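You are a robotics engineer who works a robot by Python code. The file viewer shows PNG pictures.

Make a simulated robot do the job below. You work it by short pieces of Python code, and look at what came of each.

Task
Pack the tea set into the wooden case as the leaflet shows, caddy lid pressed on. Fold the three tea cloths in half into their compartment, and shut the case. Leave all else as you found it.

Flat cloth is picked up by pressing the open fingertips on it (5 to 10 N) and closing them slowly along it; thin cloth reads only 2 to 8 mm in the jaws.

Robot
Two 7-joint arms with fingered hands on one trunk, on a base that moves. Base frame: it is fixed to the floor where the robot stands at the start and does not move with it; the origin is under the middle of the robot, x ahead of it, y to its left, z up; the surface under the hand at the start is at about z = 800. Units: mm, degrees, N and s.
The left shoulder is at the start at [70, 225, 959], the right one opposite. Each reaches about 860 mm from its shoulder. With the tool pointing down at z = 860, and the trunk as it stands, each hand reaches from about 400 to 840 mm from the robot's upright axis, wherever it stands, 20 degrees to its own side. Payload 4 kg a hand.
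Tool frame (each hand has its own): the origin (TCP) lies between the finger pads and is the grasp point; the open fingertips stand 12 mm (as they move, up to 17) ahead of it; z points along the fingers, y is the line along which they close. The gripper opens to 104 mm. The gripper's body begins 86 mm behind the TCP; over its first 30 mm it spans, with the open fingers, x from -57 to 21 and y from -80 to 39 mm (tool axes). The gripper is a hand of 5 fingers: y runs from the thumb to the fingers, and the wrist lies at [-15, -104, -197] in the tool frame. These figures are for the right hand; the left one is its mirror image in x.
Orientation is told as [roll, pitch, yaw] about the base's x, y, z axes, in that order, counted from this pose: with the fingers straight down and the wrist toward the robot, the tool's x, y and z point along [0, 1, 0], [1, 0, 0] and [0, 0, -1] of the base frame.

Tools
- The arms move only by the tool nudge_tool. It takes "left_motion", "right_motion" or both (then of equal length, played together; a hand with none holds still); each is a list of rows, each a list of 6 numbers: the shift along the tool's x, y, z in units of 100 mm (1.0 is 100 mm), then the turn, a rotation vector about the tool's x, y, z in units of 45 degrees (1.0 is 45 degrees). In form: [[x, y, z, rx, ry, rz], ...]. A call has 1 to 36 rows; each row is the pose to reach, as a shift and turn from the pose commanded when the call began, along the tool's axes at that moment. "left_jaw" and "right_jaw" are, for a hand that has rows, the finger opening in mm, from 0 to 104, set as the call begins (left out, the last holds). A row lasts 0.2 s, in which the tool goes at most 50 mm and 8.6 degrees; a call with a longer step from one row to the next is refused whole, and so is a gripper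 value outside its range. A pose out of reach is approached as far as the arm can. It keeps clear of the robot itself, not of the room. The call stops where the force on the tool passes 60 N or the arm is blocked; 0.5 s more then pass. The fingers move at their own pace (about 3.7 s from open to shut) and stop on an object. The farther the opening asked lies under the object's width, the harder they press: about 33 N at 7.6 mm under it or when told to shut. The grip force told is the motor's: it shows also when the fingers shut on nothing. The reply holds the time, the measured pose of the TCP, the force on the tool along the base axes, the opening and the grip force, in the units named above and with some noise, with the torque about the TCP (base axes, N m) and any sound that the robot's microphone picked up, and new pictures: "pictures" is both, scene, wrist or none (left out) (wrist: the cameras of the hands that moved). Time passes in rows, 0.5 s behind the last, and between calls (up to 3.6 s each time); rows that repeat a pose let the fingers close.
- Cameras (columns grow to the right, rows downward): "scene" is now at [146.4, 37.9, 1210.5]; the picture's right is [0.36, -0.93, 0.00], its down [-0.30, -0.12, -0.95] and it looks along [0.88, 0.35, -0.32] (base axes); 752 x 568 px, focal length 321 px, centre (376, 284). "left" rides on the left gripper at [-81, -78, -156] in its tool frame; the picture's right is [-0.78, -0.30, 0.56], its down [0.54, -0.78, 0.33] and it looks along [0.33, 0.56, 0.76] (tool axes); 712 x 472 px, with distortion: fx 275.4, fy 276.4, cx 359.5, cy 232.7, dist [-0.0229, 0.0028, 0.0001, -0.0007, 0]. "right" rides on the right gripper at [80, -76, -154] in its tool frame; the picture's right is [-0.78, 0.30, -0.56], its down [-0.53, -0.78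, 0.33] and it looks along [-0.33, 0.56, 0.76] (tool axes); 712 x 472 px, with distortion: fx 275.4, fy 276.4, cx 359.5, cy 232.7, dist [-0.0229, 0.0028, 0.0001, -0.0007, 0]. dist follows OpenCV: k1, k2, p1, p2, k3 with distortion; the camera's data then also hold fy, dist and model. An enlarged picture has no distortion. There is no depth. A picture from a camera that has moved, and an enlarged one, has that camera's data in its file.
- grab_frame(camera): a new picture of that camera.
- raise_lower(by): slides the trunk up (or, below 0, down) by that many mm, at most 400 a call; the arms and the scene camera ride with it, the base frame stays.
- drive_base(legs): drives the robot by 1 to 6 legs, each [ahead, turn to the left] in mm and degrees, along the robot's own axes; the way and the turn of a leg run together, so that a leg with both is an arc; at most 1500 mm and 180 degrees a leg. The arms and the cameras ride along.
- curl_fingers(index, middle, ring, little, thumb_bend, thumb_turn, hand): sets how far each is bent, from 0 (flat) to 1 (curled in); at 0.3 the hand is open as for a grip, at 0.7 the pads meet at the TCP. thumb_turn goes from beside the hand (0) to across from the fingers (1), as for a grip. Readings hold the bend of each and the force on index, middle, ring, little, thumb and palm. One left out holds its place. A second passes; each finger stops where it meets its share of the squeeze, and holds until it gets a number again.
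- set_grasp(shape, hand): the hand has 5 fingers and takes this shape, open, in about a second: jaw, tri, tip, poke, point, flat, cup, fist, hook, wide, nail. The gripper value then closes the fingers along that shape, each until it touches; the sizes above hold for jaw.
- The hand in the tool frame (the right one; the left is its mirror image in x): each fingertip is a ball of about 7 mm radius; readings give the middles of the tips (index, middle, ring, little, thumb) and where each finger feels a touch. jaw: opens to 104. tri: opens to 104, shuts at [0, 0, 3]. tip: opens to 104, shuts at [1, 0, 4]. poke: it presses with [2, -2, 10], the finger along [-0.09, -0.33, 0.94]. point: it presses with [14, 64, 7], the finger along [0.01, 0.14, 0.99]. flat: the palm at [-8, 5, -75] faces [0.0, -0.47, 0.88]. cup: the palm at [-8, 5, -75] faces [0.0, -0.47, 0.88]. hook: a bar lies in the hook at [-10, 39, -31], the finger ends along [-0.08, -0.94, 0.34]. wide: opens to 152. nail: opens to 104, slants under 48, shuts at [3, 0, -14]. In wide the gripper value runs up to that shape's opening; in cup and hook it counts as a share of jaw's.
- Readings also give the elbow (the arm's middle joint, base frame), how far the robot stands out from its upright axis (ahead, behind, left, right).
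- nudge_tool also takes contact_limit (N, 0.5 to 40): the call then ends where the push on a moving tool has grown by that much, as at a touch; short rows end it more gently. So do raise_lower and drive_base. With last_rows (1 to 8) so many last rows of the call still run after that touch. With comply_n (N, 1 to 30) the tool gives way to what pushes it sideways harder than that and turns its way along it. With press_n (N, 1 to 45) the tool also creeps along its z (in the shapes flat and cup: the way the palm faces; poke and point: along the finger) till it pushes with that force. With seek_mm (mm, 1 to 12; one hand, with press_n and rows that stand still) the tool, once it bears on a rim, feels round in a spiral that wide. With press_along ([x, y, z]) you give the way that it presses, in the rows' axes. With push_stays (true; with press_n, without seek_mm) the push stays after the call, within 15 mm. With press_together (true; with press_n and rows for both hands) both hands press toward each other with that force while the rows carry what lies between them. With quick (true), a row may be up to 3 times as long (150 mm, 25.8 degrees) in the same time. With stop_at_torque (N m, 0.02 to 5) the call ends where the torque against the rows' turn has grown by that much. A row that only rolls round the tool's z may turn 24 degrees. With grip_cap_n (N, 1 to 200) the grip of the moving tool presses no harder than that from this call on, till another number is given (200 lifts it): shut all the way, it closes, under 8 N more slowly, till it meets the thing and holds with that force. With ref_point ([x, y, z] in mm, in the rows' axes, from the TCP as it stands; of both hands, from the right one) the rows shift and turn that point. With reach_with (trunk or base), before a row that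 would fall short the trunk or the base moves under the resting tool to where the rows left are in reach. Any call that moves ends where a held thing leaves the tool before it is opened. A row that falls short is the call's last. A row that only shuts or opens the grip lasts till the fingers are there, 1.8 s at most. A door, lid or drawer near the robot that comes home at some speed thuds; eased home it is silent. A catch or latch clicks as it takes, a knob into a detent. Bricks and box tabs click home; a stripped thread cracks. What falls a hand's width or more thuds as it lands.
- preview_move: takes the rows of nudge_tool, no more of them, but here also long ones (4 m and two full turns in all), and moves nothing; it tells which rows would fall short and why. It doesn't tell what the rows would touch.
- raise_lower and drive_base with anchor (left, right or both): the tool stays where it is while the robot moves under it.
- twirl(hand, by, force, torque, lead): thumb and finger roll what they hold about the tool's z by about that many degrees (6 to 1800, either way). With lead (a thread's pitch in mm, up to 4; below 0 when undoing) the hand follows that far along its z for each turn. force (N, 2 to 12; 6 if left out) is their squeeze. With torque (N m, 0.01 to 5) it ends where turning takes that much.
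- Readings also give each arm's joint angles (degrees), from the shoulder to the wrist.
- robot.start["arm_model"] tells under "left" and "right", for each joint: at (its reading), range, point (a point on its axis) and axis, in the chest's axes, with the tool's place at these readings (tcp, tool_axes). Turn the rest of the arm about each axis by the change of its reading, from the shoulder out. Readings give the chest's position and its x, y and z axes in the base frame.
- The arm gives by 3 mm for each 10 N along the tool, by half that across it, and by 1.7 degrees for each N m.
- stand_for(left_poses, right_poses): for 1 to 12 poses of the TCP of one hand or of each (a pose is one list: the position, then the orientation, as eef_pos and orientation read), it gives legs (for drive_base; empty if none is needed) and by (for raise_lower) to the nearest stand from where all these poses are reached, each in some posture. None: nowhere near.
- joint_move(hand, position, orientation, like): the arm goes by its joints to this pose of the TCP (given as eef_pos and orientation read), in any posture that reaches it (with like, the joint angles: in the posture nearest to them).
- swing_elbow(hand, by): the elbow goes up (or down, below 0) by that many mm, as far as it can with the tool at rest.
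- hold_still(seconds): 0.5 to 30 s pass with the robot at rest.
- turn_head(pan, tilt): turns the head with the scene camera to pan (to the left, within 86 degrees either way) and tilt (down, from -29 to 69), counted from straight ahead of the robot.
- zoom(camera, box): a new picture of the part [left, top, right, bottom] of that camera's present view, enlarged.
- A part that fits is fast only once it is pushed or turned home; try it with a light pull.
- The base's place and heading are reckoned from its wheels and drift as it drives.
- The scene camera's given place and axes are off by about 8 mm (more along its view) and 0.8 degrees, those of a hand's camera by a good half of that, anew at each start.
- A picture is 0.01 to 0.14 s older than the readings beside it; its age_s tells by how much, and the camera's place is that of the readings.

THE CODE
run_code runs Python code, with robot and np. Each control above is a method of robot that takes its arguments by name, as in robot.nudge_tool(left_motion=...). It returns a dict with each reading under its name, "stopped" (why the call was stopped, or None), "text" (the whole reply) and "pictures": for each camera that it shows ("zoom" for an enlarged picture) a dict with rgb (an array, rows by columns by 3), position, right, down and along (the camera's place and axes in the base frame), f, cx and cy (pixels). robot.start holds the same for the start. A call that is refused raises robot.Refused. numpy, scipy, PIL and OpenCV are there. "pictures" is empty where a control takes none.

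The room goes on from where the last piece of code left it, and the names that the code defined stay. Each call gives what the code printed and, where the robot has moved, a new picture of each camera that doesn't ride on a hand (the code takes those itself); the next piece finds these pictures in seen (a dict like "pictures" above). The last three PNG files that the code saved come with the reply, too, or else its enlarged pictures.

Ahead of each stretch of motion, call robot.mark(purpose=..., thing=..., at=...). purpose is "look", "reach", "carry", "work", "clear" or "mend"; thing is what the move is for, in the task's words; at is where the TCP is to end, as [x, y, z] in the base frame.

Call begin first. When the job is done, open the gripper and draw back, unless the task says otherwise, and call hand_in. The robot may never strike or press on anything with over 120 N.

Request:
begin()

```text
The code runs in /workdir/runs/start0.
time_s: 0.0
left_eef_pos: [493.9, 359.2, 1196.3]
left_orientation: [0.0, 0.0, 0.0]
left_force: [0.0, 0.0, 0.0]
left_wrist_torque: [0.0, 0.0, 0.0]
left_gripper_width: 103.6
left_grasp_force: 0.0
left_shape: jaw
left_bend: [0.3, 0.3, 0.3, 0.3, 0.3, 0.97]
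left_finger forces: [0.0, 0.0, 0.1, 0.0, 0.1, 0.0]
left_fingertips: [[-5.5, 57.7, 3.4], [11.7, 59.0, 3.4], [28.1, 60.1, 0.3], [43.1, 55.7, -18.7], [0.3, -58.9, 1.3]]
left_joint angles: [131.2, 45.3, -66.6, 65.6, 81.4, -115.2, 18.9]
left_elbow: [249.0, 447.0, 1126.0]
right_eef_pos: [543.9, -45.0, 1176.8]
right_orientation: [-0.1, -0.1, -0.1]
right_force: [0.0, 0.0, 0.0]
right_wrist_torque: [0.0, 0.0, 0.0]
right_gripper_width: 103.6
right_grasp_force: 0.1
right_shape: jaw
right_bend: [0.3, 0.3, 0.3, 0.3, 0.3, 0.97]
right_finger forces: [0.0, 0.0, 0.0, 0.0, 0.0, 0.1]
right_fingertips: [[6.4, 57.6, 3.5], [-11.3, 58.4, 3.5], [-28.0, 58.8, -0.7], [-42.7, 57.1, -18.8], [0.2, -59.3, 2.4]]
right_joint angles: [129.2, 9.9, -71.0, 57.8, -98.9, 107.6, -133.0]
right_elbow: [320.0, -263.0, 1171.0]
trunk travel left (down, up): [-454.0, 486.0]
robot x, y, heading: [1.2, 2.0, -0.1]
stands out: [620.0, 270.0, 520.0, 340.0]
chest position: [0.2, 0.1, 958.7]
chest axes: [[1.0, 0.0, -0.0002], [0.0, 1.0, -0.0001], [0.0002, 0.0001, 1.0]]
head pan, tilt: [21.4, 18.5]
at 0 s; pictures: scene
```

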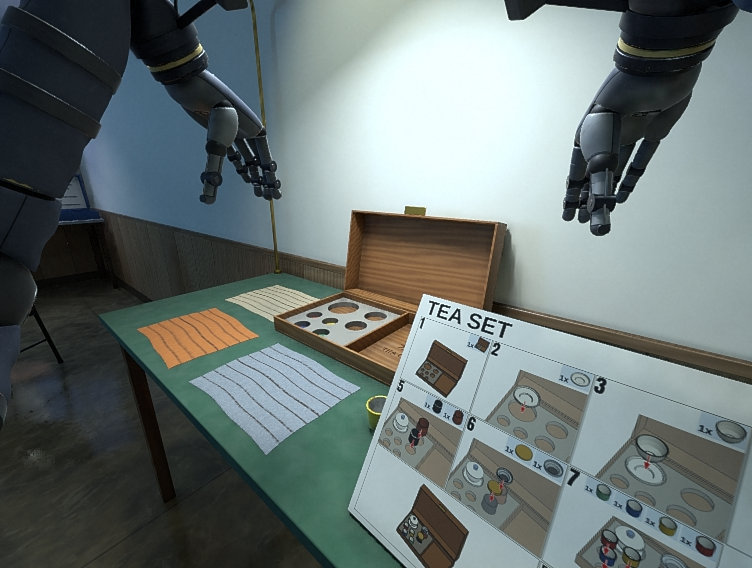

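```python
import json
from PIL import Image
def save(p,name):
    Image.fromarray(p['rgb']).save(name)
print(robot.start.keys())
print(robot.start['arm_model'])
robot.mark(purpose="look", thing="leaflet", at=[543.9,-45,1176.8])
r=robot.turn_head(pan=-15,tilt=35)
p=r['pictures']['scene']; print({k:v for k,v in p.items() if k!='rgb'})
```

```text
dict_keys(['stopped', 'text', 'time_s', 'left_eef_pos', 'left_orientation', 'left_force', 'left_wrist_torque', 'left_gripper_width', 'left_grasp_force', 'left_shape', 'left_bend', 'left_finger forces', 'left_fingertips', 'left_joint angles', 'left_elbow', 'right_eef_pos', 'right_orientation', 'right_force', 'right_wrist_torque', 'right_gripper_width', 'right_grasp_force', 'right_shape', 'right_bend', 'right_finger forces', 'right_fingertips', 'right_joint angles', 'right_elbow', 'trunk travel left (down, up)', 'robot x, y, heading', 'stands out', 'chest position', 'chest axes', 'head pan, tilt', 'pictures', 'arm_model'])
{'left': {'at': [131.24, 45.34, -66.64, 65.61, 81.36, -115.17, 18.93], 'range': [[-66.0, 170.0], [-23.0, 147.0], [-147.0, 147.0], [2.0, 144.0], [-164.0, 164.0], [-115.0, 115.0], [-172.0, 172.0]], 'point': [[69.8, 154.9, 0.1], [69.8, 224.9, 0.1], [122.1, 295.3, 46.0], [248.8, 446.7, 167.7], [298.9, 435.8, 254.9], [389.0, 373.8, 435.1], [422.1, 373.8, 391.2]], 'axis': [[0.0, -1.0, -0.0001], [-0.6594, -0.0001, 0.7518], [-0.5284, -0.7113, -0.4635], [0.8174, -0.2787, -0.5042], [-0.4272, 0.2941, -0.855], [-0.2593, -0.9457, -0.1957], [-0.6022, -0.0001, 0.7983]], 'slides': [False, False, False, False, False, False, False], 'tcp': [493.5, 358.8, 237.9], 'tool_axes': [[0.0004, 1.0, 0.0004], [1.0, -0.0004, 0.0005], [0.0005, 0.0004, -1.0]]}, 'right': {'at': [129.2, 9.88, -70.96, 57.84, -98.87, 107.57, -133.02], 'range': [[-66.0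, 170.0], [-23.0, 147.0], [-147.0, 147.0], [2.0, 144.0], [-164.0, 164.0], [-115.0, 115.0], [-172.0, 172.0]], 'point': [[69.8, -155.1, 0.1], [69.8, -225.1, 0.0], [145.4, -242.1, 61.7], [320.1, -263.2, 212.7], [367.4, -206.8, 282.2], [438.7, -59.9, 415.5], [471.9, -60.0, 371.6]], 'axis': [[0.0, -1.0, -0.0001], [0.6322, 0.0001, -0.7748], [0.7633, -0.1717, 0.6228], [-0.641, -0.3215, 0.697], [0.3381, 0.697, 0.6324], [-0.582, 0.6829, -0.4415], [0.603, -0.0018, -0.7977]], 'slides': [False, False, False, False, False, False, False], 'tcp': [543.5, -45.3, 218.4], 'tool_axes': [[0.0018, 1.0, -0.0009], [1.0, -0.0018, 0.0015], [0.0015, -0.0009, -1.0]]}}
{'position': array([ 143.6,  -24.9, 1181.6]), 'right': array([-2.591e-01, -9.659e-01,  2.000e-04]), 'down': array([-0.5538,  0.1484, -0.8194]), 'along': array([ 0.7914, -0.2124, -0.5733]), 'f': 320.9, 'cx': 376.0, 'cy': 284.0, 'age_s': 0.104}
at 1 s; pictures: scene
```

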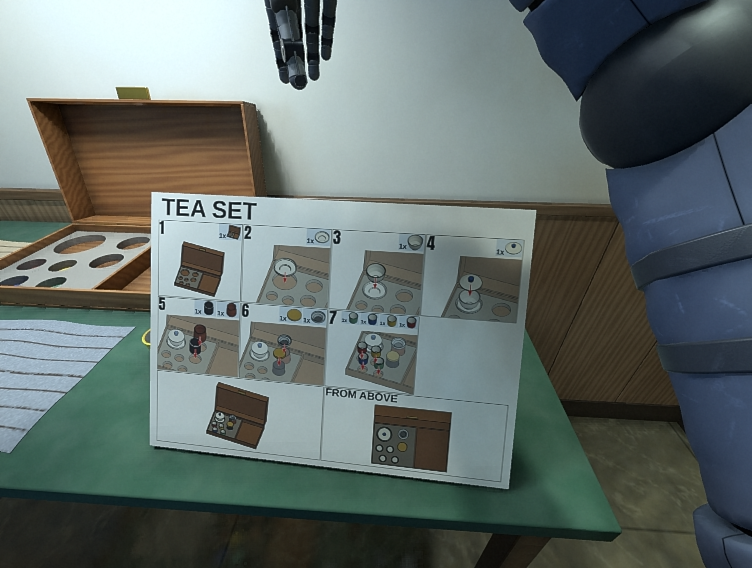

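```python
for i,b in enumerate([[150,215,335,305],[335,225,530,325],[150,295,335,390]]):
    z=robot.zoom(camera='scene',box=b)['pictures']['zoom']; save(z,f'z{i}.png'); print(z['rgb'].shape)
```

```text
(568, 752, 3)
(568, 752, 3)
(568, 752, 3)
at 1 s; pictures: z0.png, z1.png, z2.png
```

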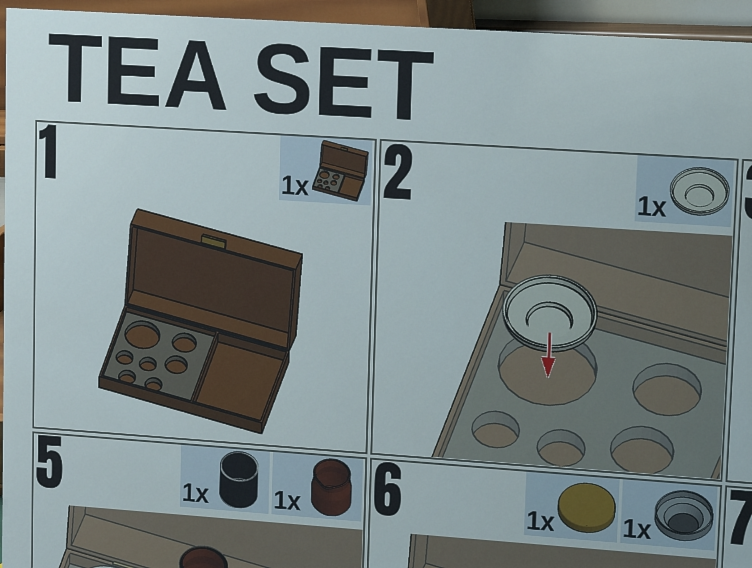

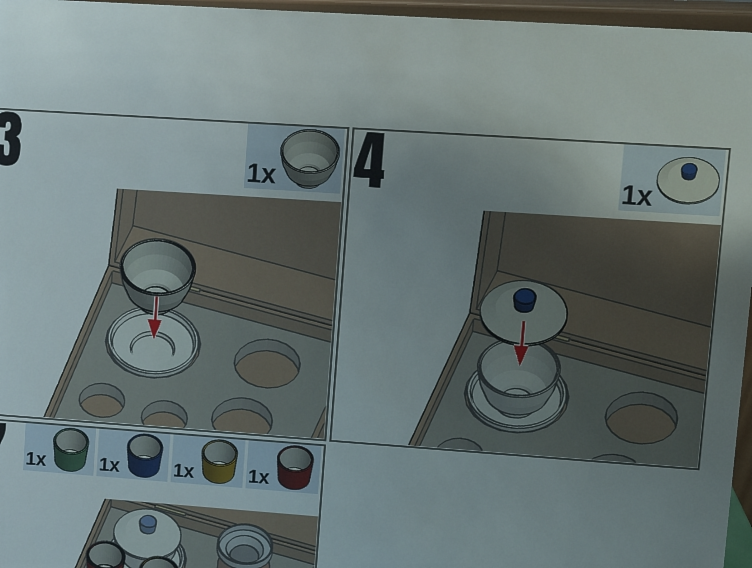

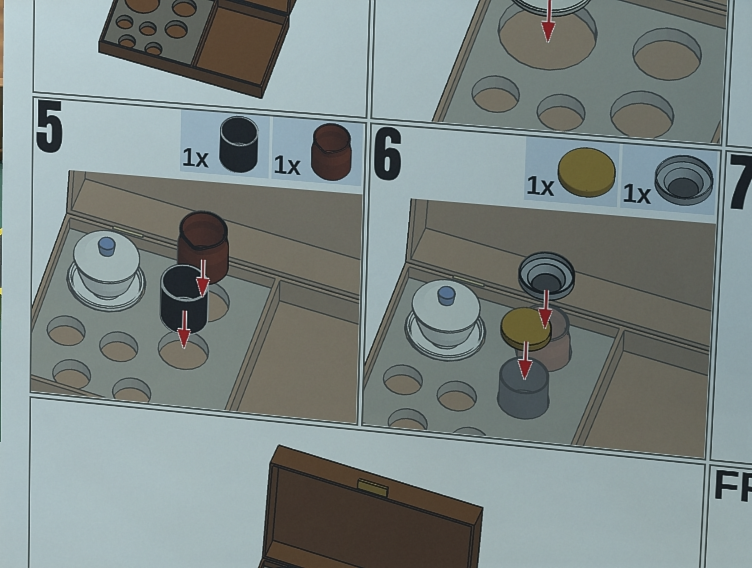

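```python
for i,b in enumerate([[325,305,430,400],[360,395,465,480],[190,375,290,455]]):
    z=robot.zoom(camera='scene',box=b)['pictures']['zoom']; save(z,f'z{i}.png'); print(z['rgb'].shape)
```

```text
(568, 752, 3)
(568, 752, 3)
(568, 752, 3)
at 1 s; pictures: z0.png, z1.png, z2.png
```

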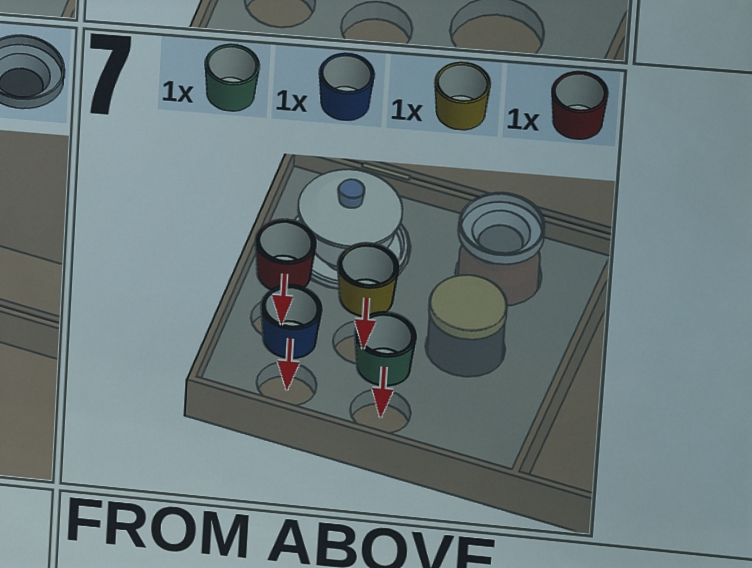

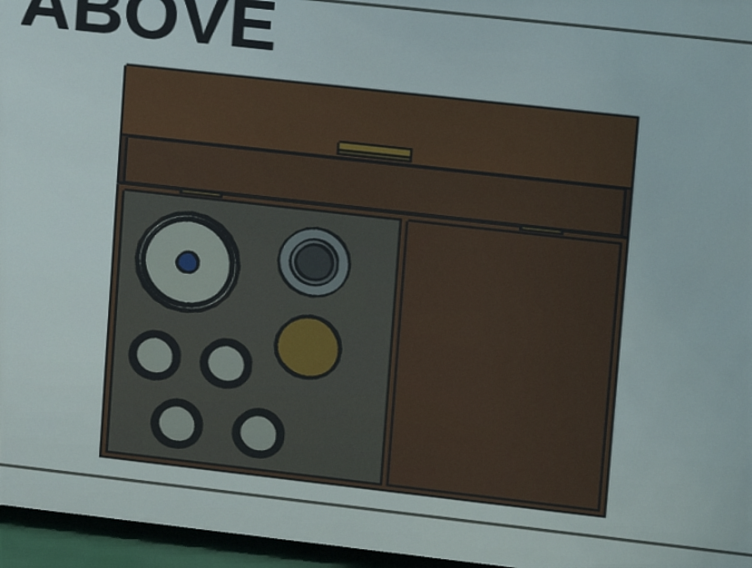

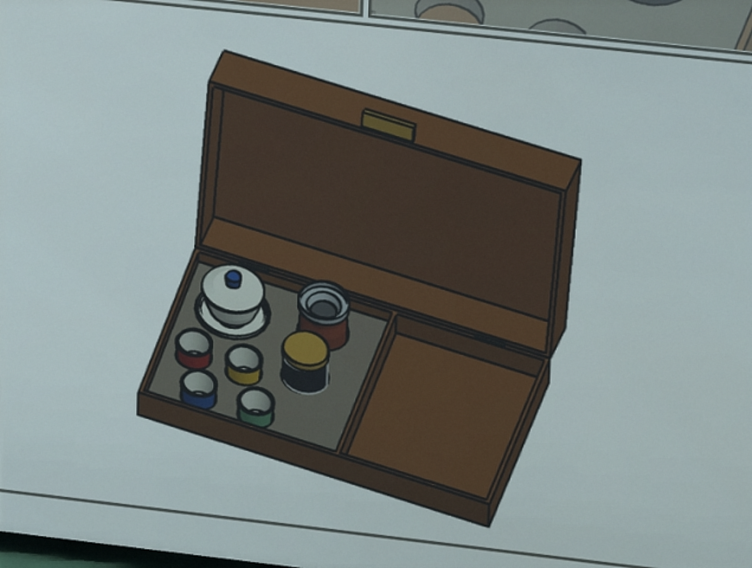

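```python
L0=robot.grab_frame(camera='left')['pictures']['left']; save(L0,'l.png')
R0=robot.grab_frame(camera='right')['pictures']['right']; save(R0,'r.png')
for p in (L0,R0): print({k:v for k,v in p.items() if k!='rgb'})
S0=robot.start['pictures']['scene']; S1=seen['scene']
print({k:v for k,v in S0.items() if k!='rgb'})
```

```text
{'position': array([ 416.3,  277.9, 1351. ]), 'right': array([-0.2965, -0.776 , -0.5568]), 'down': array([-0.7762,  0.5355, -0.3329]), 'along': array([ 0.5564,  0.3335, -0.761 ]), 'f': 275.4, 'cx': 359.5, 'cy': 232.7, 'fy': 276.4, 'dist': array([-0.0229,  0.0028,  0.0001, -0.0007,  0.    ]), 'model': 'radial', 'age_s': 0.113}
{'position': array([ 468.3,   35.9, 1329.5]), 'right': array([ 0.2936, -0.776 ,  0.5582]), 'down': array([-0.7776, -0.5335, -0.3328]), 'along': array([ 0.556 , -0.3363, -0.7601]), 'f': 275.4, 'cx': 359.5, 'cy': 232.7, 'fy': 276.4, 'dist': array([-0.0229,  0.0028,  0.0001, -0.0007,  0.    ]), 'model': 'radial', 'age_s': 0.114}
{'position': array([ 146.4,   37.9, 1210.5]), 'right': array([ 3.649e-01, -9.310e-01,  1.000e-04]), 'down': array([-0.2963, -0.1162, -0.948 ]), 'along': array([ 0.8826,  0.3459, -0.3182]), 'f': 320.9, 'cx': 376.0, 'cy': 284.0, 'age_s': 0.116}
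at 1 s; pictures: l.png, r.png
```

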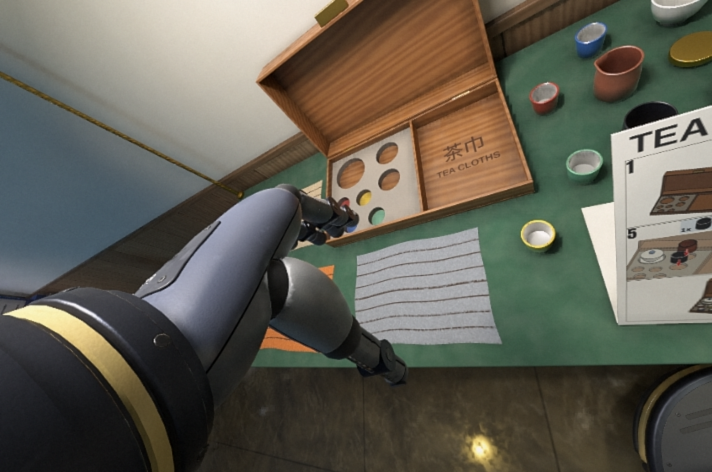

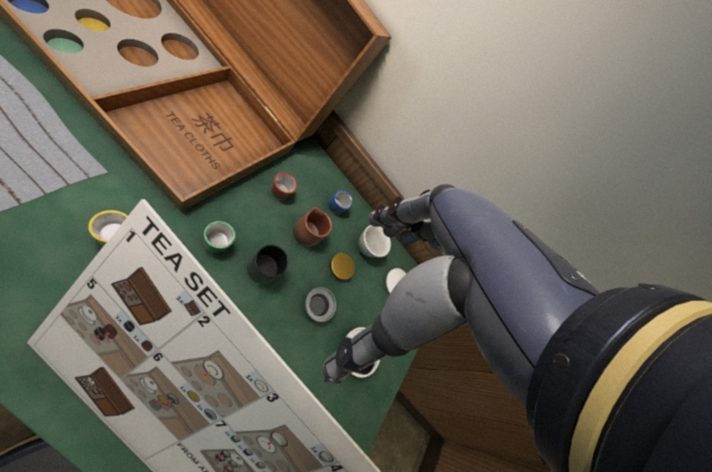

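```python
import cv2
def ray(p,u,v):
    x=(u-p['cx'])/p['f']; y=(v-p['cy'])/p.get('fy',p['f'])
    if 'dist' in p and p['dist'] is not None and np.any(np.array(p['dist'])!=0):
        K=np.array([[p['f'],0,p['cx']],[0,p.get('fy',p['f']),p['cy']],[0,0,1.]])
        x,y=cv2.undistortPoints(np.array([[[u,v]]],float),K,np.array(p['dist'],float))[0,0]
    d=np.array(p['along'])+x*np.array(p['right'])+y*np.array(p['down'])
    return np.array(p['position'],float),d/np.linalg.norm(d)
def onz(p,u,v,z):
    o,d=ray(p,u,v); return o+d*(z-o[2])/d[2]
def proj(p,P):
    P=np.atleast_2d(np.array(P,float)); q=P-np.array(p['position'])
    x=q@np.array(p['right']); y=q@np.array(p['down']); z=q@np.array(p['along'])
    x=x/z;y=y/z
    if 'dist' in p and p['dist'] is not None:
        k1,k2,p1,p2,k3=p['dist']; r2=x*x+y*y; s=1+k1*r2+k2*r2**2+k3*r2**3
        x,y=x*s+2*p1*x*y+p2*(r2+2*x*x), y*s+p1*(r2+2*y*y)+2*p2*x*y
    return np.c_[p['cx']+p['f']*x,p['cy']+p.get('fy',p['f'])*y]
def tri(obs):
    A=np.zeros((3,3));b=np.zeros(3);rs=[]
    for p,u,v in obs:
        o,d=ray(p,u,v);M=np.eye(3)-np.outer(d,d);A+=M;b+=M@o;rs.append((o,M))
    X=np.linalg.solve(A,b)
    return X,[round(float(np.linalg.norm(M@(X-o))),1) for o,M in rs]
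np.set_printoptions(precision=1,suppress=True,linewidth=160)
def zoom(cam,box,name=None):
    z=robot.zoom(camera=cam,box=[int(round(b)) for b in box])['pictures']['zoom']
    if name: save(z,name)
    return z
RZ1=zoom('right',[190,150,430,390],'z0.png')
LZ1=zoom('left',[490,0,712,260],'z1.png')
LZ2=zoom('left',[300,70,550,260],'z2.png')
for p in (RZ1,LZ1,LZ2): print({k:v for k,v in p.items() if k!='rgb'},p['rgb'].shape)
```

```text
{'position': array([ 468.3,   35.9, 1329.5]), 'right': array([ 0.3, -0.8,  0.6]), 'down': array([-0.8, -0.5, -0.3]), 'along': array([ 0.6, -0.3, -0.8]), 'f': 539.9, 'cx': 454.4, 'cy': 163.1, 'age_s': 0.114} (475, 712, 3)
{'position': array([ 416.3,  277.9, 1351. ]), 'right': array([-0.3, -0.8, -0.6]), 'down': array([-0.8,  0.5, -0.3]), 'along': array([ 0.6,  0.3, -0.8]), 'f': 483.6, 'cx': 53.9, 'cy': 425.3, 'age_s': 0.113} (475, 712, 3)
{'position': array([ 416.3,  277.9, 1351. ]), 'right': array([-0.3, -0.8, -0.6]), 'down': array([-0.8,  0.5, -0.3]), 'along': array([ 0.6,  0.3, -0.8]), 'f': 678.2, 'cx': 190.5, 'cy': 406.8, 'age_s': 0.113} (475, 712, 3)
at 1 s; pictures: z0.png, z1.png, z2.png
```

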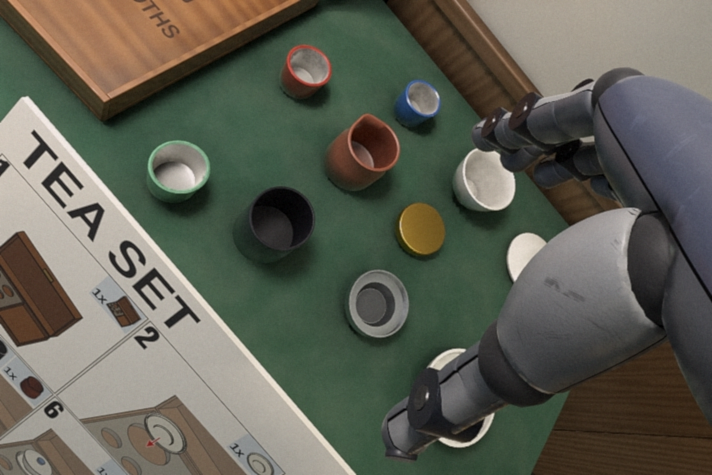

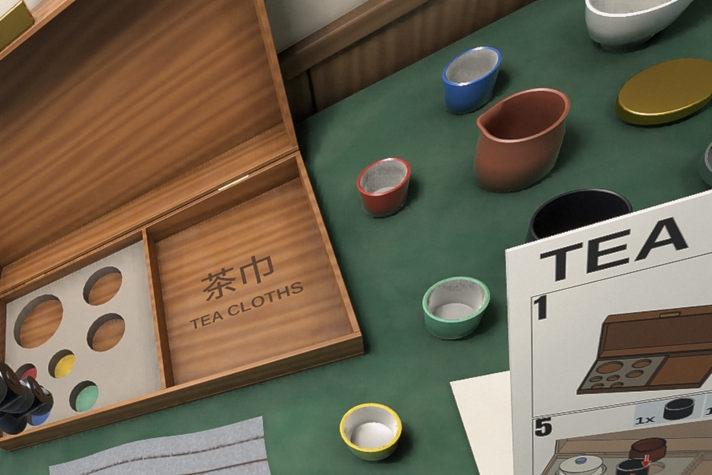

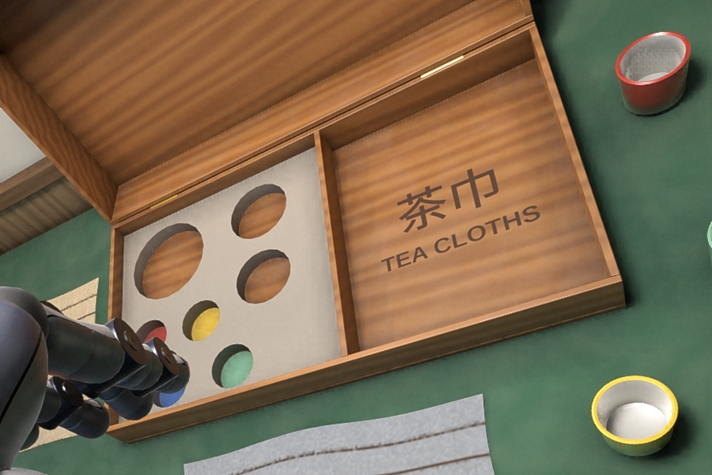

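```python
for n,o in dict(
 green=[(RZ1,179,167),(LZ1,456,299)],
 red=[(RZ1,309,65),(LZ1,384,176)],
 blue=[(RZ1,422,99),(LZ1,472,65)],
 pitch=[(RZ1,373,145),(LZ1,523,114)],
 gold=[(RZ1,422,229),(LZ1,668,88)],
 caseFR_top=[(RZ1,104,100),(LZ1,360,333)],
 caseFR_bot=[(RZ1,104,121),(LZ1,363,354)],
 leafTL=[(RZ1,25,97),(LZ1,506,249),(S1,151,192),(S0,423,294)],
 leafBL=[(R0,27,343),(L0,618,324),(S1,150,445),(S0,348,510)],
 clothFR=[(R0,107,172),(L0,478,228),(S1,135,327),(S0,360,388)],
 clothNR=[(L0,501,343),(S1,8,452),(S0,266,454)],
 lidTR=[(R0,389,37),(S1,253,103),(S0,505,223)],
 lidTL=[(L0,257,82),(S1,27,99),(S0,352,210)],
 ).items():
    print(n,tri(o))
for n,(u,v) in dict(leafBR=(509,489),tabNR=(620,533),tabN=(0,488),tabR=(527,330)).items(): print(n,onz(S1,u,v,800))
for n,(u,v) in dict(tabNL=(99,314),tabFL=(277,272),blueNL=(190,381),blueFL=(279,343),or1=(137,329),or2=(214,307),or3=(259,336),or4=(168,368),be1=(225,299),be2=(277,285),be3=(320,300),be4=(272,321)).items(): print(n,onz(S0,u,v,800))
```

```text
green (array([663.7,  63. , 810. ]), [3.2, 3.2])
red (array([836. ,  17.3, 817.6]), [3.8, 3.8])
blue (array([ 890.1, -116.7,  819.9]), [3.5, 3.5])
pitch (array([781.6, -82.6, 839.1]), [2.8, 2.8])
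gold (array([ 755.8, -198.1,  778.7]), [4.8, 4.8])
caseFR_top (array([683.4, 144.9, 813.2]), [2.2, 2.2])
caseFR_bot (array([686.9, 144.1, 758.4]), [3.2, 3.2])
leafTL (array([ 563.2,  126.7, 1054.2]), [9.6, 2.8, 5.2, 3.7])
leafBL (array([421.4, 184.3, 788.2]), [9.6, 1.8, 6.7, 1.4])
clothFR (array([667.9, 273.4, 787.8]), [11.1, 2.6, 7.6, 4.7])
clothNR (array([455.7, 349.2, 790.8]), [3.7, 4.4, 2.3])
lidTR (array([1035.1,   26.5, 1099.3]), [9.9, 3.5, 6.5])
lidTL (array([1107.3,  493.1, 1112. ]), [8.5, 2.4, 6.6])
leafBR [ 258.5 -205.1  800. ]
tabNR [ 195.6 -287.4  800. ]
tabN [402.6 328.5 800. ]
tabR [ 469.6 -381.6  800. ]
tabNL [ 691.1 1186.6  800. ]
tabFL [1280.3  963.3  800. ]
blueNL [541.1 615.1 800. ]
blueFL [744.7 542.9 800. ]
or1 [664.3 968.6 800. ]
or2 [866.2 896.3 800. ]
or3 [756.7 617.7 800. ]
or4 [558.4 703.9 800. ]
be1 [935.6 919.4 800. ]
be2 [1129.4  846.6  800. ]
be3 [1049.6  602.4  800. ]
be4 [847.5 646.9 800. ]
at 1 s; pictures: none, as the robot has not moved
```

```python
import time
RZ2=zoom('right',[0,0,260,210],'z0.png')
SZ1=zoom('scene',[0,190,190,340],'z1.png')
RZ3=zoom('right',[300,190,460,400],'z2.png')
print(robot.start['text'] if False else '')
```

```text
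at 1 s; pictures: z0.png, z1.png, z2.png
```

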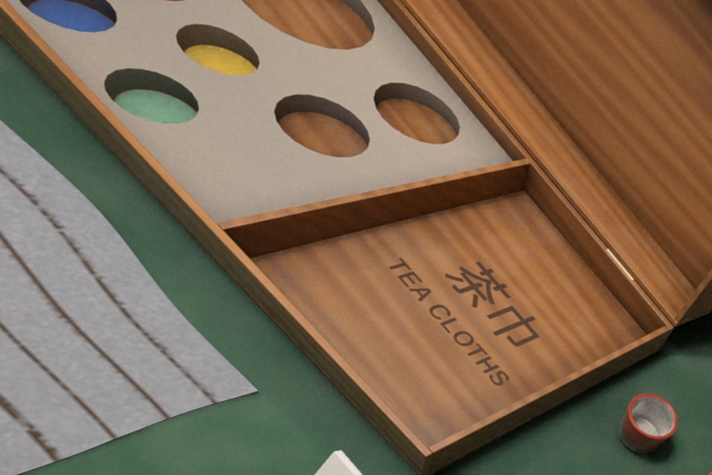

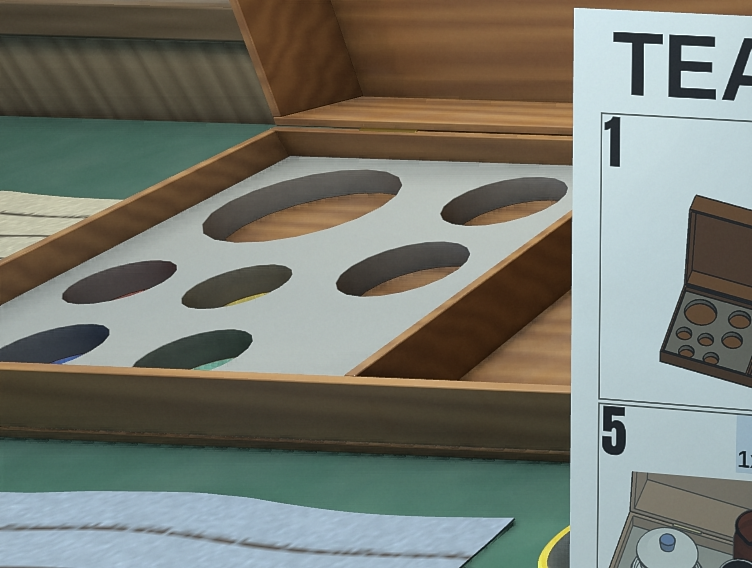

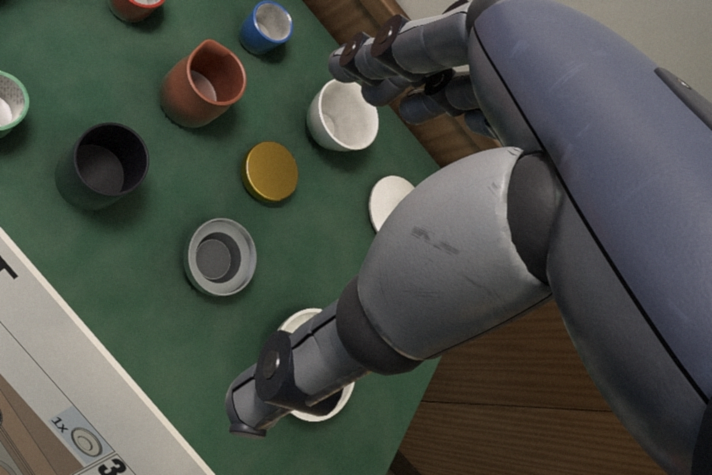

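```python
def superframe(cam,s=3,box=None):
    g=robot.grab_frame(camera=cam)['pictures'][cam]
    H,W=g['rgb'].shape[:2]
    if box is None: box=[0,0,W,H]
    x0,y0,x1,y1=[float(b) for b in box]
    x0=max(0,x0);y0=max(0,y0);x1=min(W,x1);y1=min(H,y1)
    tw,th=W/s*0.9,H/s*0.9
    nx=int(np.ceil((x1-x0)/tw)); ny=int(np.ceil((y1-y0)/th))
    F=g['f']*s; ow,oh=int((x1-x0)*s),int((y1-y0)*s)
    cx=(g['cx']-x0)*s; cy=(g['cy']-y0)*s
    acc=np.zeros((oh,ow,3),np.float32); wt=np.zeros((oh,ow),np.float32)
    for i in range(nx):
        for j in range(ny):
            mx=x0+(i+.5)*(x1-x0)/nx; my=y0+(j+.5)*(y1-y0)/ny
            b=[mx-W/s/2,my-H/s/2,mx+W/s/2,my+H/s/2]
            dx=max(0,-b[0])-max(0,b[2]-W); dy=max(0,-b[1])-max(0,b[3]-H)
            b=[b[0]+dx,b[1]+dy,b[2]+dx,b[3]+dy]
            z=zoom(cam,b); k=F/z['f']
            M=np.array([[k,0,cx-k*z['cx']+(k-1)*0.5],[0,k,cy-k*z['cy']+(k-1)*0.5]])
            h,w=z['rgb'].shape[:2]
            ww=np.outer(np.minimum(np.arange(h)+1,h-np.arange(h)),np.minimum(np.arange(w)+1,w-np.arange(w))).astype(np.float32)**2
            a=cv2.warpAffine(z['rgb'].astype(np.float32),M,(ow,oh),flags=cv2.INTER_LINEAR,borderMode=cv2.BORDER_REPLICATE)
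            w2=cv2.warpAffine(ww,M,(ow,oh))
            acc+=a*w2[...,None]; wt+=w2
    out=(acc/np.maximum(wt,1e-6)[...,None]).clip(0,255).astype(np.uint8)
    return dict(rgb=out,position=np.array(g['position']),right=np.array(g['right']),down=np.array(g['down']),along=np.array(g['along']),f=F,cx=cx,cy=cy,cam=cam)
t=time.time()
SS1=superframe('scene',3); SL0=superframe('left',3); SR0=superframe('right',3)
print(time.time()-t, SS1['rgb'].shape, SL0['rgb'].shape)
save(dict(rgb=cv2.resize(SR0['rgb'],None,fx=.6,fy=.6,interpolation=cv2.INTER_AREA)),'z0.png')
save(dict(rgb=cv2.resize(SL0['rgb'],None,fx=.6,fy=.6,interpolation=cv2.INTER_AREA)),'z1.png')
```

```text
37.242966651916504 (1704, 2256, 3) (1416, 2136, 3)
at 1 s; pictures: z0.png, z1.png
```

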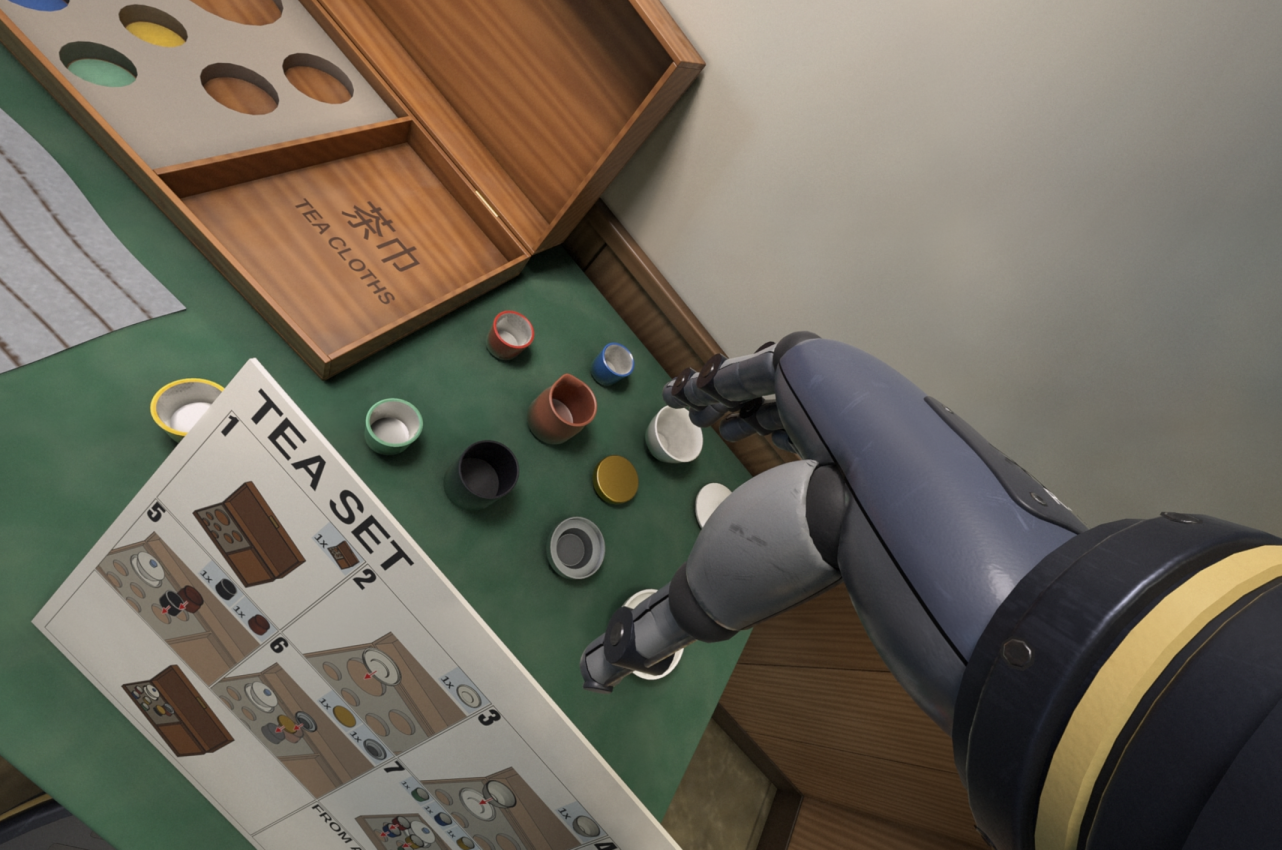

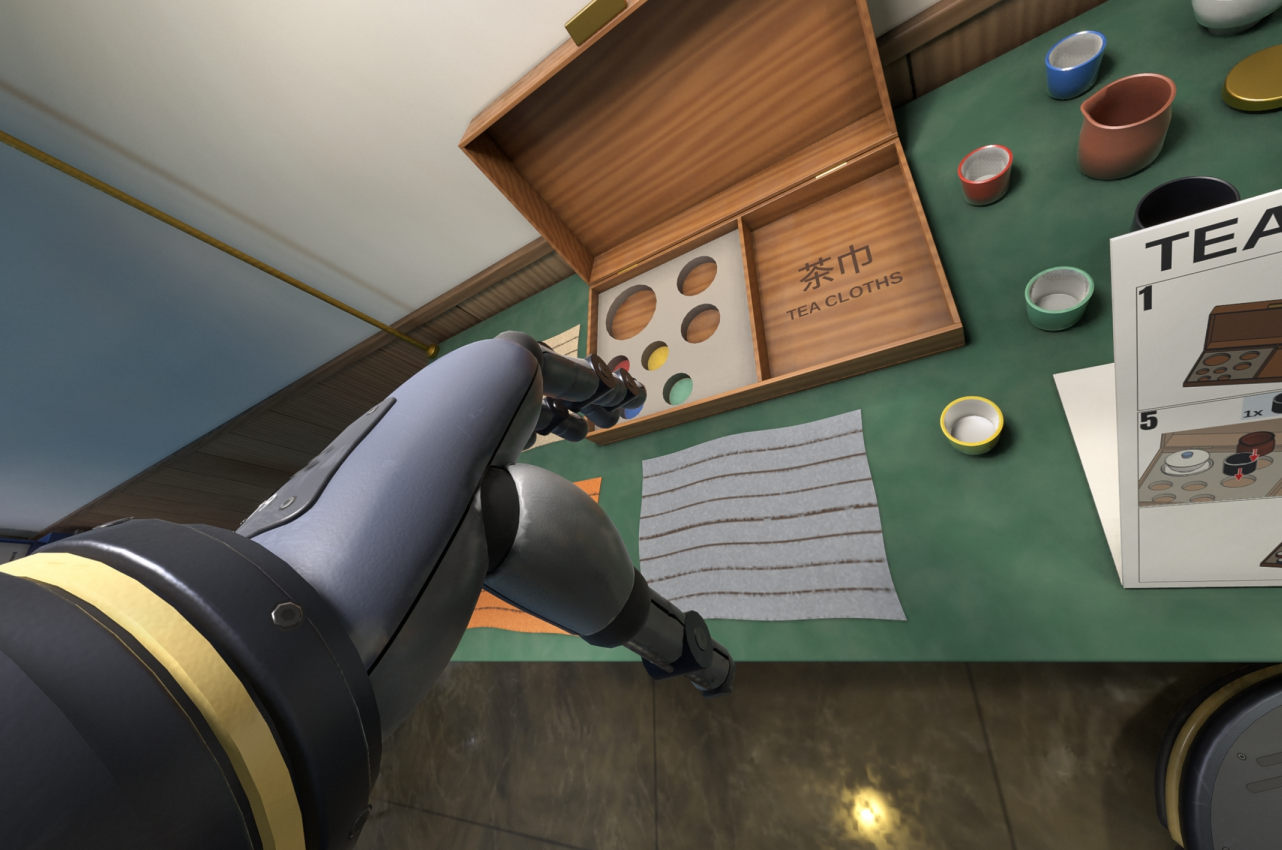

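```python
from scipy.spatial.transform import Rotation as Rot
from scipy.optimize import least_squares
S0=dict(S0); S0['cam']='scene'
def rect(p,O,A,B,w,h,res):
    # plane point = O + a*A + b*B ; image col=a/res,row=b/res
    a,b=np.meshgrid((np.arange(w)+.5)*res,(np.arange(h)+.5)*res)
    P=np.array(O)+a[...,None]*np.array(A)+b[...,None]*np.array(B)
    uv=proj(p,P.reshape(-1,3)).reshape(h,w,2).astype(np.float32)-0.5
    return cv2.remap(p['rgb'],uv[...,0],uv[...,1],cv2.INTER_CUBIC)
def planematch(views,O,A,B,w,h,res,pw=28,sr=36,n=60,thr=0.8):
    ims=[cv2.GaussianBlur(cv2.cvtColor(rect(p,O,A,B,w,h,res),cv2.COLOR_RGB2GRAY),(0,0),1.2) for p in views]
    pts=cv2.goodFeaturesToTrack(ims[0],n,0.05,25,blockSize=9)
    out=[]
    for (x,y) in pts[:,0].astype(int):
        if x<pw or y<pw or x>w-pw-1 or y>h-pw-1: continue
        T=ims[0][y-pw:y+pw+1,x-pw:x+pw+1]
        f=lambda p,x,y:(p,*proj(p,np.array(O)+(x+.5)*res*np.array(A)+(y+.5)*res*np.array(B))[0])
        ob=[f(views[0],x,y)]
        for p,im in zip(views[1:],ims[1:]):
            xa,ya=max(0,x-pw-sr),max(0,y-pw-sr)
            Wn=im[ya:y+pw+sr+1,xa:x+pw+sr+1]
            c=cv2.matchTemplate(Wn,T,cv2.TM_CCOEFF_NORMED); _,m,_,(i,j)=cv2.minMaxLoc(c)
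            if m<thr or i==0 or j==0 or i==c.shape[1]-1 or j==c.shape[0]-1: continue
            dx=.5*(c[j,i-1]-c[j,i+1])/(c[j,i-1]-2*c[j,i]+c[j,i+1]); dy=.5*(c[j-1,i]-c[j+1,i])/(c[j-1,i]-2*c[j,i]+c[j+1,i])
            ob.append(f(p,xa+i+dx+pw,ya+j+dy+pw))
        if len(ob)>1: out.append(ob)
    return out,ims
TL=np.array([563.2,126.7,1054.2]);BL=np.array([421.4,184.3,788.2]);BR=onz(S1,509,489,788)
A=(BR-BL)/np.linalg.norm(BR-BL);B=(BL-TL);B-=A*(A@B);B/=np.linalg.norm(B)
ob1,ims=planematch([SS1,SR0,SL0,S0],TL-15*A-15*B,A,B,920,680,0.5,n=120)
print(len(ob1),[len(o) for o in ob1])
U=np.array([.948,-.319,0]);V=np.array([.319,.948,0])
O=np.array([685,144,795])+U*290+V*510
ob2,ims2=planematch([SL0,SR0],O,-V,-U,1060,620,0.5,n=80,thr=.85)
O[2]=815
ob3,ims3=planematch([SL0,SR0,SS1,S0],O,-V,-U,1060,620,0.5,n=80,thr=.85)
print(len(ob2),len(ob3))
Image.fromarray(np.vstack([np.hstack(ims3[:2]),np.hstack(ims3[2:])])).resize((1060,620)).save('z0.png')
```

```text
75 [3, 3, 4, 2, 4, 4, 2, 3, 4, 3, 2, 3, 3, 3, 2, 2, 3, 3, 3, 2, 4, 3, 3, 3, 3, 3, 3, 4, 4, 3, 3, 3, 3, 3, 3, 4, 3, 3, 3, 3, 3, 3, 3, 4, 3, 4, 2, 3, 2, 2, 3, 2, 3, 3, 3, 4, 3, 3, 4, 2, 3, 3, 3, 3, 3, 3, 2, 3, 3, 3, 4, 3, 3, 3, 3]
44 47
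at 1 s; pictures: z0.png
```

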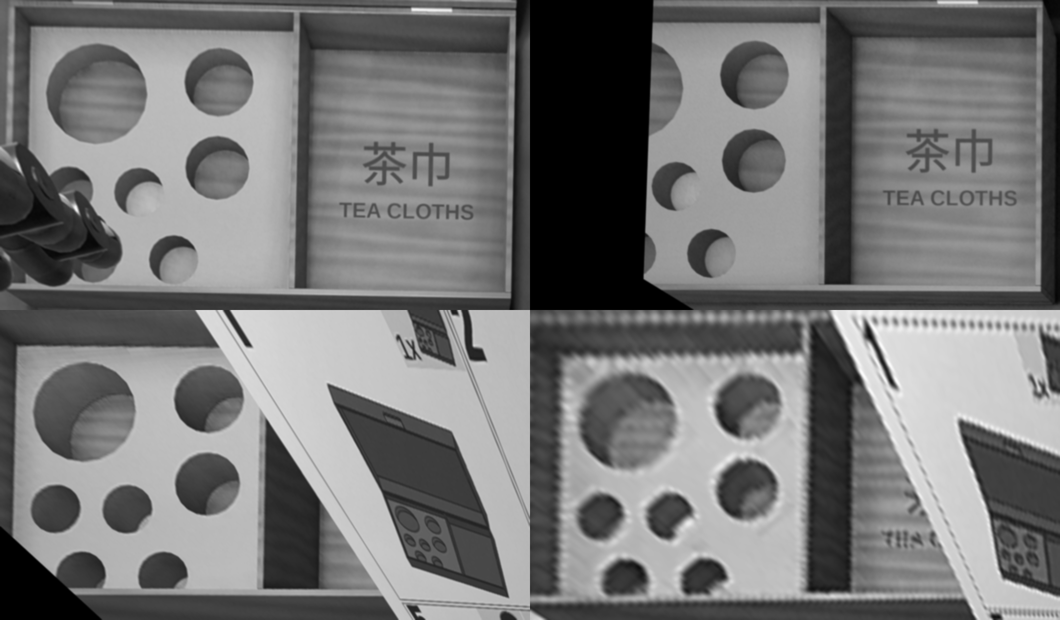

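```python
from scipy.ndimage import map_coordinates
def fitcirc(im,c,r,sr=10,pol=0,angs=None,it=3,sig=1.0):
    # im: gray or color float; returns centre (index coords), radius, rms, ninl
    im=im.astype(np.float32)
    if im.ndim==2: im=im[...,None]
    im=np.stack([cv2.GaussianBlur(im[...,k],(0,0),sig) for k in range(im.shape[2])],-1)
    c=np.array(c,float)
    th=np.radians(np.arange(0,360,3) if angs is None else np.array(angs))
    for _ in range(it):
        rr=r+np.arange(-sr,sr+.01,.25)
        X=c[0]+np.outer(np.cos(th),rr);Y=c[1]+np.outer(np.sin(th),rr)
        v=np.stack([map_coordinates(im[...,k],[Y,X],order=1,mode='nearest') for k in range(im.shape[2])],-1)
        g=np.gradient(v,axis=1)
        g=np.linalg.norm(g,axis=2) if pol==0 else pol*g.mean(2)
        k=g.argmax(1);w=g.max(1); ok=w>0.25*np.median(w)
        P=np.c_[X[np.arange(len(th)),k],Y[np.arange(len(th)),k]][ok]
        s=least_squares(lambda q:np.hypot(P[:,0]-q[0],P[:,1]-q[1])-q[2],[c[0],c[1],r],loss='cauchy',f_scale=.6)
        c=s.x[:2];r=s.x[2]; sr=max(3,sr*.6)
    e=np.abs(s.fun)
    return c,r,float(np.median(e)),float((e<1).mean())
init={ # view: {hole:(x,y,r)} in half-scale picture
 0:dict(big=(96,93,50),pit=(218,82,34),cad=(217,167,32),yel=(138,192,24),grn=(173,259,24)),
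 1:dict(pit=(224,75,34),cad=(223,160,32),yel=(146,186,24),grn=(181,253,24)),
 2:dict(big=(84,102,50),pit=(209,89,34),cad=(207,174,32),yel=(127,198,24),red=(55,199,24)),
 3:dict(big=(97,110,50),pit=(218,95,34),cad=(216,179,32),yel=(140,205,24),red=(70,207,24))}
views=[SL0,SR0,SS1,S0]; hob={}
for k,d in init.items():
    for n,(x,y,r) in d.items():
        c,r,e,fr=fitcirc(ims3[k],(2*x,2*y),2*r,pol=1)
        P=O+(c[0]+.5)*.5*-V+(c[1]+.5)*.5*-U
        hob.setdefault(n,[]).append((views[k],*proj(views[k],P)[0])); print(k,n,P,round(r,1),round(e,2),round(fr,2))
def tiles(items,name,half=40,mag=3,cols=6):
    T=[]
    for p,u,v in items:
        k=mag*3/ (p['f']/ (320.9 if p['cam']=='scene' else 275.4))
        M=np.array([[k,0,half*mag-k*(u-.5)-.5],[0,k,half*mag-k*(v-.5)-.5]])
        t=cv2.warpAffine(p['rgb'],M,(2*half*mag,2*half*mag),flags=cv2.INTER_CUBIC).copy()
        m=half*mag
        for a,b in (((m-14,m),(m-5,m)),((m+5,m),(m+14,m)),((m,m-14),(m,m-5)),((m,m+5),(m,m+14))): cv2.line(t,a,b,(255,0,255),1)
        T.append(t)
    while len(T)%cols: T.append(np.zeros_like(T[0]))
    Image.fromarray(np.vstack([np.hstack(T[i:i+cols]) for i in range(0,len(T),cols)])).save(name)
man=dict(clothFR=[(SR0,185.5/.6,308/.6),(SL0,861/.6,409/.6),(SS1,135*3,327*3),(S0,360,388)],
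 clothNR=[(SL0,906/.6,620/.6),(SS1,8*3,452*3),(S0,266,454)],
 clothFL=[(SL0,643/.6,460/.6),(S0,279,343)],
 lidTR=[(SR0,705/.6,65/.6),(SS1,255*3,103*3),(S0,506,223)],
 lidTL=[(SL0,459/.6,146/.6),(SS1,27*3,99*3),(S0,352,210)],
 leafBL=[(SR0,32/.6,622/.6),(SL0,1123/.6,587/.6),(SS1,450,445*3)])
tiles([o for v in man.values() for o in v],'z0.png',half=25,mag=3,cols=6)
```

```text
0 big [1002.8  473.2  815. ] 100.1 0.37 0.97
0 pit [974.8 353.5 815. ] 68.2 0.14 1.0
0 cad [894.  382.4 815. ] 63.3 0.15 0.99
0 yel [896.  464.7 815. ] 48.6 0.13 0.97
0 grn [820.8 453.2 815. ] 48.8 0.17 1.0
1 pit [979.8 346.  815. ] 68.1 0.35 1.0
1 cad [898.7 374.  815. ] 63.2 0.14 1.0
1 yel [899.2 455.8 815. ] 48.6 0.16 1.0
1 grn [824.3 443.7 815. ] 48.6 0.14 1.0
2 big [998.9 487.7 815. ] 100.3 1.17 0.43
2 pit [971.5 365.5 815. ] 68.0 0.8 0.62
2 cad [891.4 393.8 815. ] 63.5 0.63 0.8
2 yel [893.  477.7 815. ] 48.8 0.41 0.81
2 red [916.3 545.6 815. ] 48.7 0.81 0.69
3 big [985.9 477.6 815. ] 98.0 0.99 0.5
3 pit [961.3 359.1 815. ] 66.0 1.08 0.49
3 cad [882.8 386.5 815. ] 61.4 0.68 0.68
3 yel [882.1 468.1 815. ] 46.7 0.75 0.58
3 red [903.6 533.9 815. ] 46.8 0.87 0.54
at 1 s; pictures: z0.png
```

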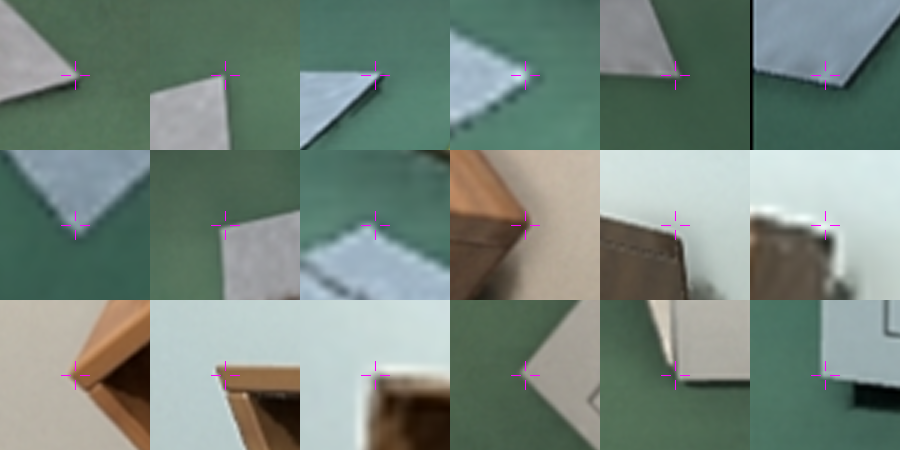

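```python
def adj(o,dx,dy):
    p,u,v=o; k=9/(p['f']/(320.9 if p['cam']=='scene' else 275.4)); return (p,u+dx/k,v+dy/k)
offs=dict(clothFR=[(5,1),(-2,0),(7,-2),(10,0)],clothNR=[(5,2),(20,11),(5,9)],clothFL=[(-4,3),(-4,0)],leafBL=[(-4,-2),(3,6),(-2,3)])
manobs={n:[adj(o,*d) for o,d in zip(man[n],offs[n])] for n in offs}
CAL={c:np.zeros(6) for c in ('scene','left','right')}
def cor(p,cal=None):
    q=(CAL if cal is None else cal)[p['cam']]
    R=np.c_[p['right'],p['down'],p['along']]
    u,_,vt=np.linalg.svd(R);R=u@vt
    R2=R@Rot.from_rotvec(np.radians(q[3:])).as_matrix()
    o=dict(p);o['position']=np.array(p['position'])+R@q[:3];o['right'],o['down'],o['along']=R2.T;o['cor']=True
    return o
txt=[]
for o in ob2:
    X,_=tri(o); d=X-np.array([685,144,795])
    if 60<d@U<165 and 30<d@V<195: txt.append(o)
print(len(txt))
feats=ob1+txt+list(hob.values())+list(manobs.values())
feats=[f for f in feats if len(f)>1]
def resid_feats(cal,feats):
    cache={};res=[];Xs=[]
    for f in feats:
        o=[]
        for p,u,v in f:
            if id(p) not in cache: cache[id(p)]=cor(p,cal)
            o.append((cache[id(p)],u,v))
        A_=np.zeros((3,3));b_=np.zeros(3)
        for p,u,v in o:
            oo,d=ray(p,u,v);M=(np.eye(3)-np.outer(d,d))*(p['f']/900)**2;A_+=M;b_+=M@oo
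        X=np.linalg.solve(A_,b_);Xs.append(X)
        for p,u,v in o: res+=list(proj(p,X)[0]-[u,v])
    return np.array(res),np.array(Xs)
sig=np.array([4.6,4.6,7,.46,.46,.46]+[2.6,2.6,4,.27,.27,.27]*2)
def mk(x): return dict(scene=x[:6],left=x[6:12],right=x[12:18])
def fun(x):
    r,_=resid_feats(mk(x),feats); r=r/0.7
    return np.r_[np.sign(r)*np.sqrt(np.log1p(r*r)),x/sig]
s=least_squares(fun,np.zeros(18))
np.set_printoptions(precision=2)
CAL=mk(s.x);print(CAL); r,Xs=resid_feats(CAL,feats); print(np.median(np.abs(r)),np.percentile(np.abs(r),90))
print(np.sqrt(np.diag(np.linalg.inv(s.jac.T@s.jac))))
np.set_printoptions(precision=1)
for n,f in list(hob.items())+list(manobs.items()): print(n,resid_feats(CAL,[f]))
print(resid_feats(CAL,txt)[1])
```

```text
24
{'scene': array([-5.12,  0.8 , -1.23,  0.48,  0.97,  0.18]), 'left': array([-2.21, -2.66, -3.75, -0.09,  0.17, -0.28]), 'right': array([-5.38, -0.68, -9.19, -0.26, -0.11,  0.35])}
0.05194297010768878 0.23582966853147141
[0.91 1.8  1.15 0.09 0.13 0.07 1.82 1.51 2.27 0.1  0.15 0.13 1.72 1.69 1.79 0.13 0.1  0.12]
big (array([-0. ,  0.1,  0.1,  0. , -0. , -0.1]), array([[1001.2,  471.7,  819.2]]))
pit (array([ 0. , -0. , -0. , -0. , -0. ,  0.1,  0.1, -0.1]), array([[974.4, 352.1, 819.1]]))
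cad (array([-0. , -0.1,  0. ,  0.1, -0.1,  0.1, -0. , -0.1]), array([[893.6, 380.7, 819.1]]))
yel (array([ 0. , -0.1,  0. ,  0.1, -0.1,  0.1,  0.1, -0.1]), array([[894.9, 462.8, 819.1]]))
grn (array([-0.1, -0.1, -0.1,  0.1]), array([[819.8, 451.1, 819.3]]))
red (array([-0. ,  0.1,  0.1, -0.1]), array([[918.5, 529.2, 818.9]]))
clothFR (array([ 0.3,  0.2, -0.1,  0.1, -0.1, -0.1,  0. , -0. ]), array([[666.3, 269. , 796. ]]))
clothNR (array([-0. ,  0. ,  0.1, -0.2, -0.2,  0.3]), array([[456.3, 342.7, 794.8]]))
clothFL (array([ 0. , -0.1, -0.3,  0. ]), array([[767.8, 551.1, 795.3]]))
leafBL (array([ 0.4, -0.1,  0.1, -0.1, -0.3,  0.2]), array([[419.1, 183.6, 799. ]]))
[[835.4 193.9 801.9]
 [813.9 254.6 801.8]
 [835.9 208.4 802. ]
 [823.4 180.6 801.7]
 [852.2 230.3 801.6]
 [848.3 242.8 801.4]
 [799.  173.5 801.6]
 [821.8 243.1 801.6]
 [801.7 212.5 801.8]
 [831.5 270.3 801.4]
 [795.5 161.  801.5]
 [848.  215.5 801.4]
 [781.3 166.2 801.8]
 [787.7 184.6 802. ]
 [780.8 152.2 801.8]
 [802.6 186.4 801.7]
 [808.7 241.7 801.8]
 [864.7 238.8 801.4]
 [829.4 164.4 801.8]
 [850.8 199.3 801.8]
 [819.1 274.4 801.7]
 [840.1 225.4 801.7]
 [806.8 227.6 801.7]
 [796.9 199.4 801.8]]
at 1 s; pictures: none, as the robot has not moved
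```

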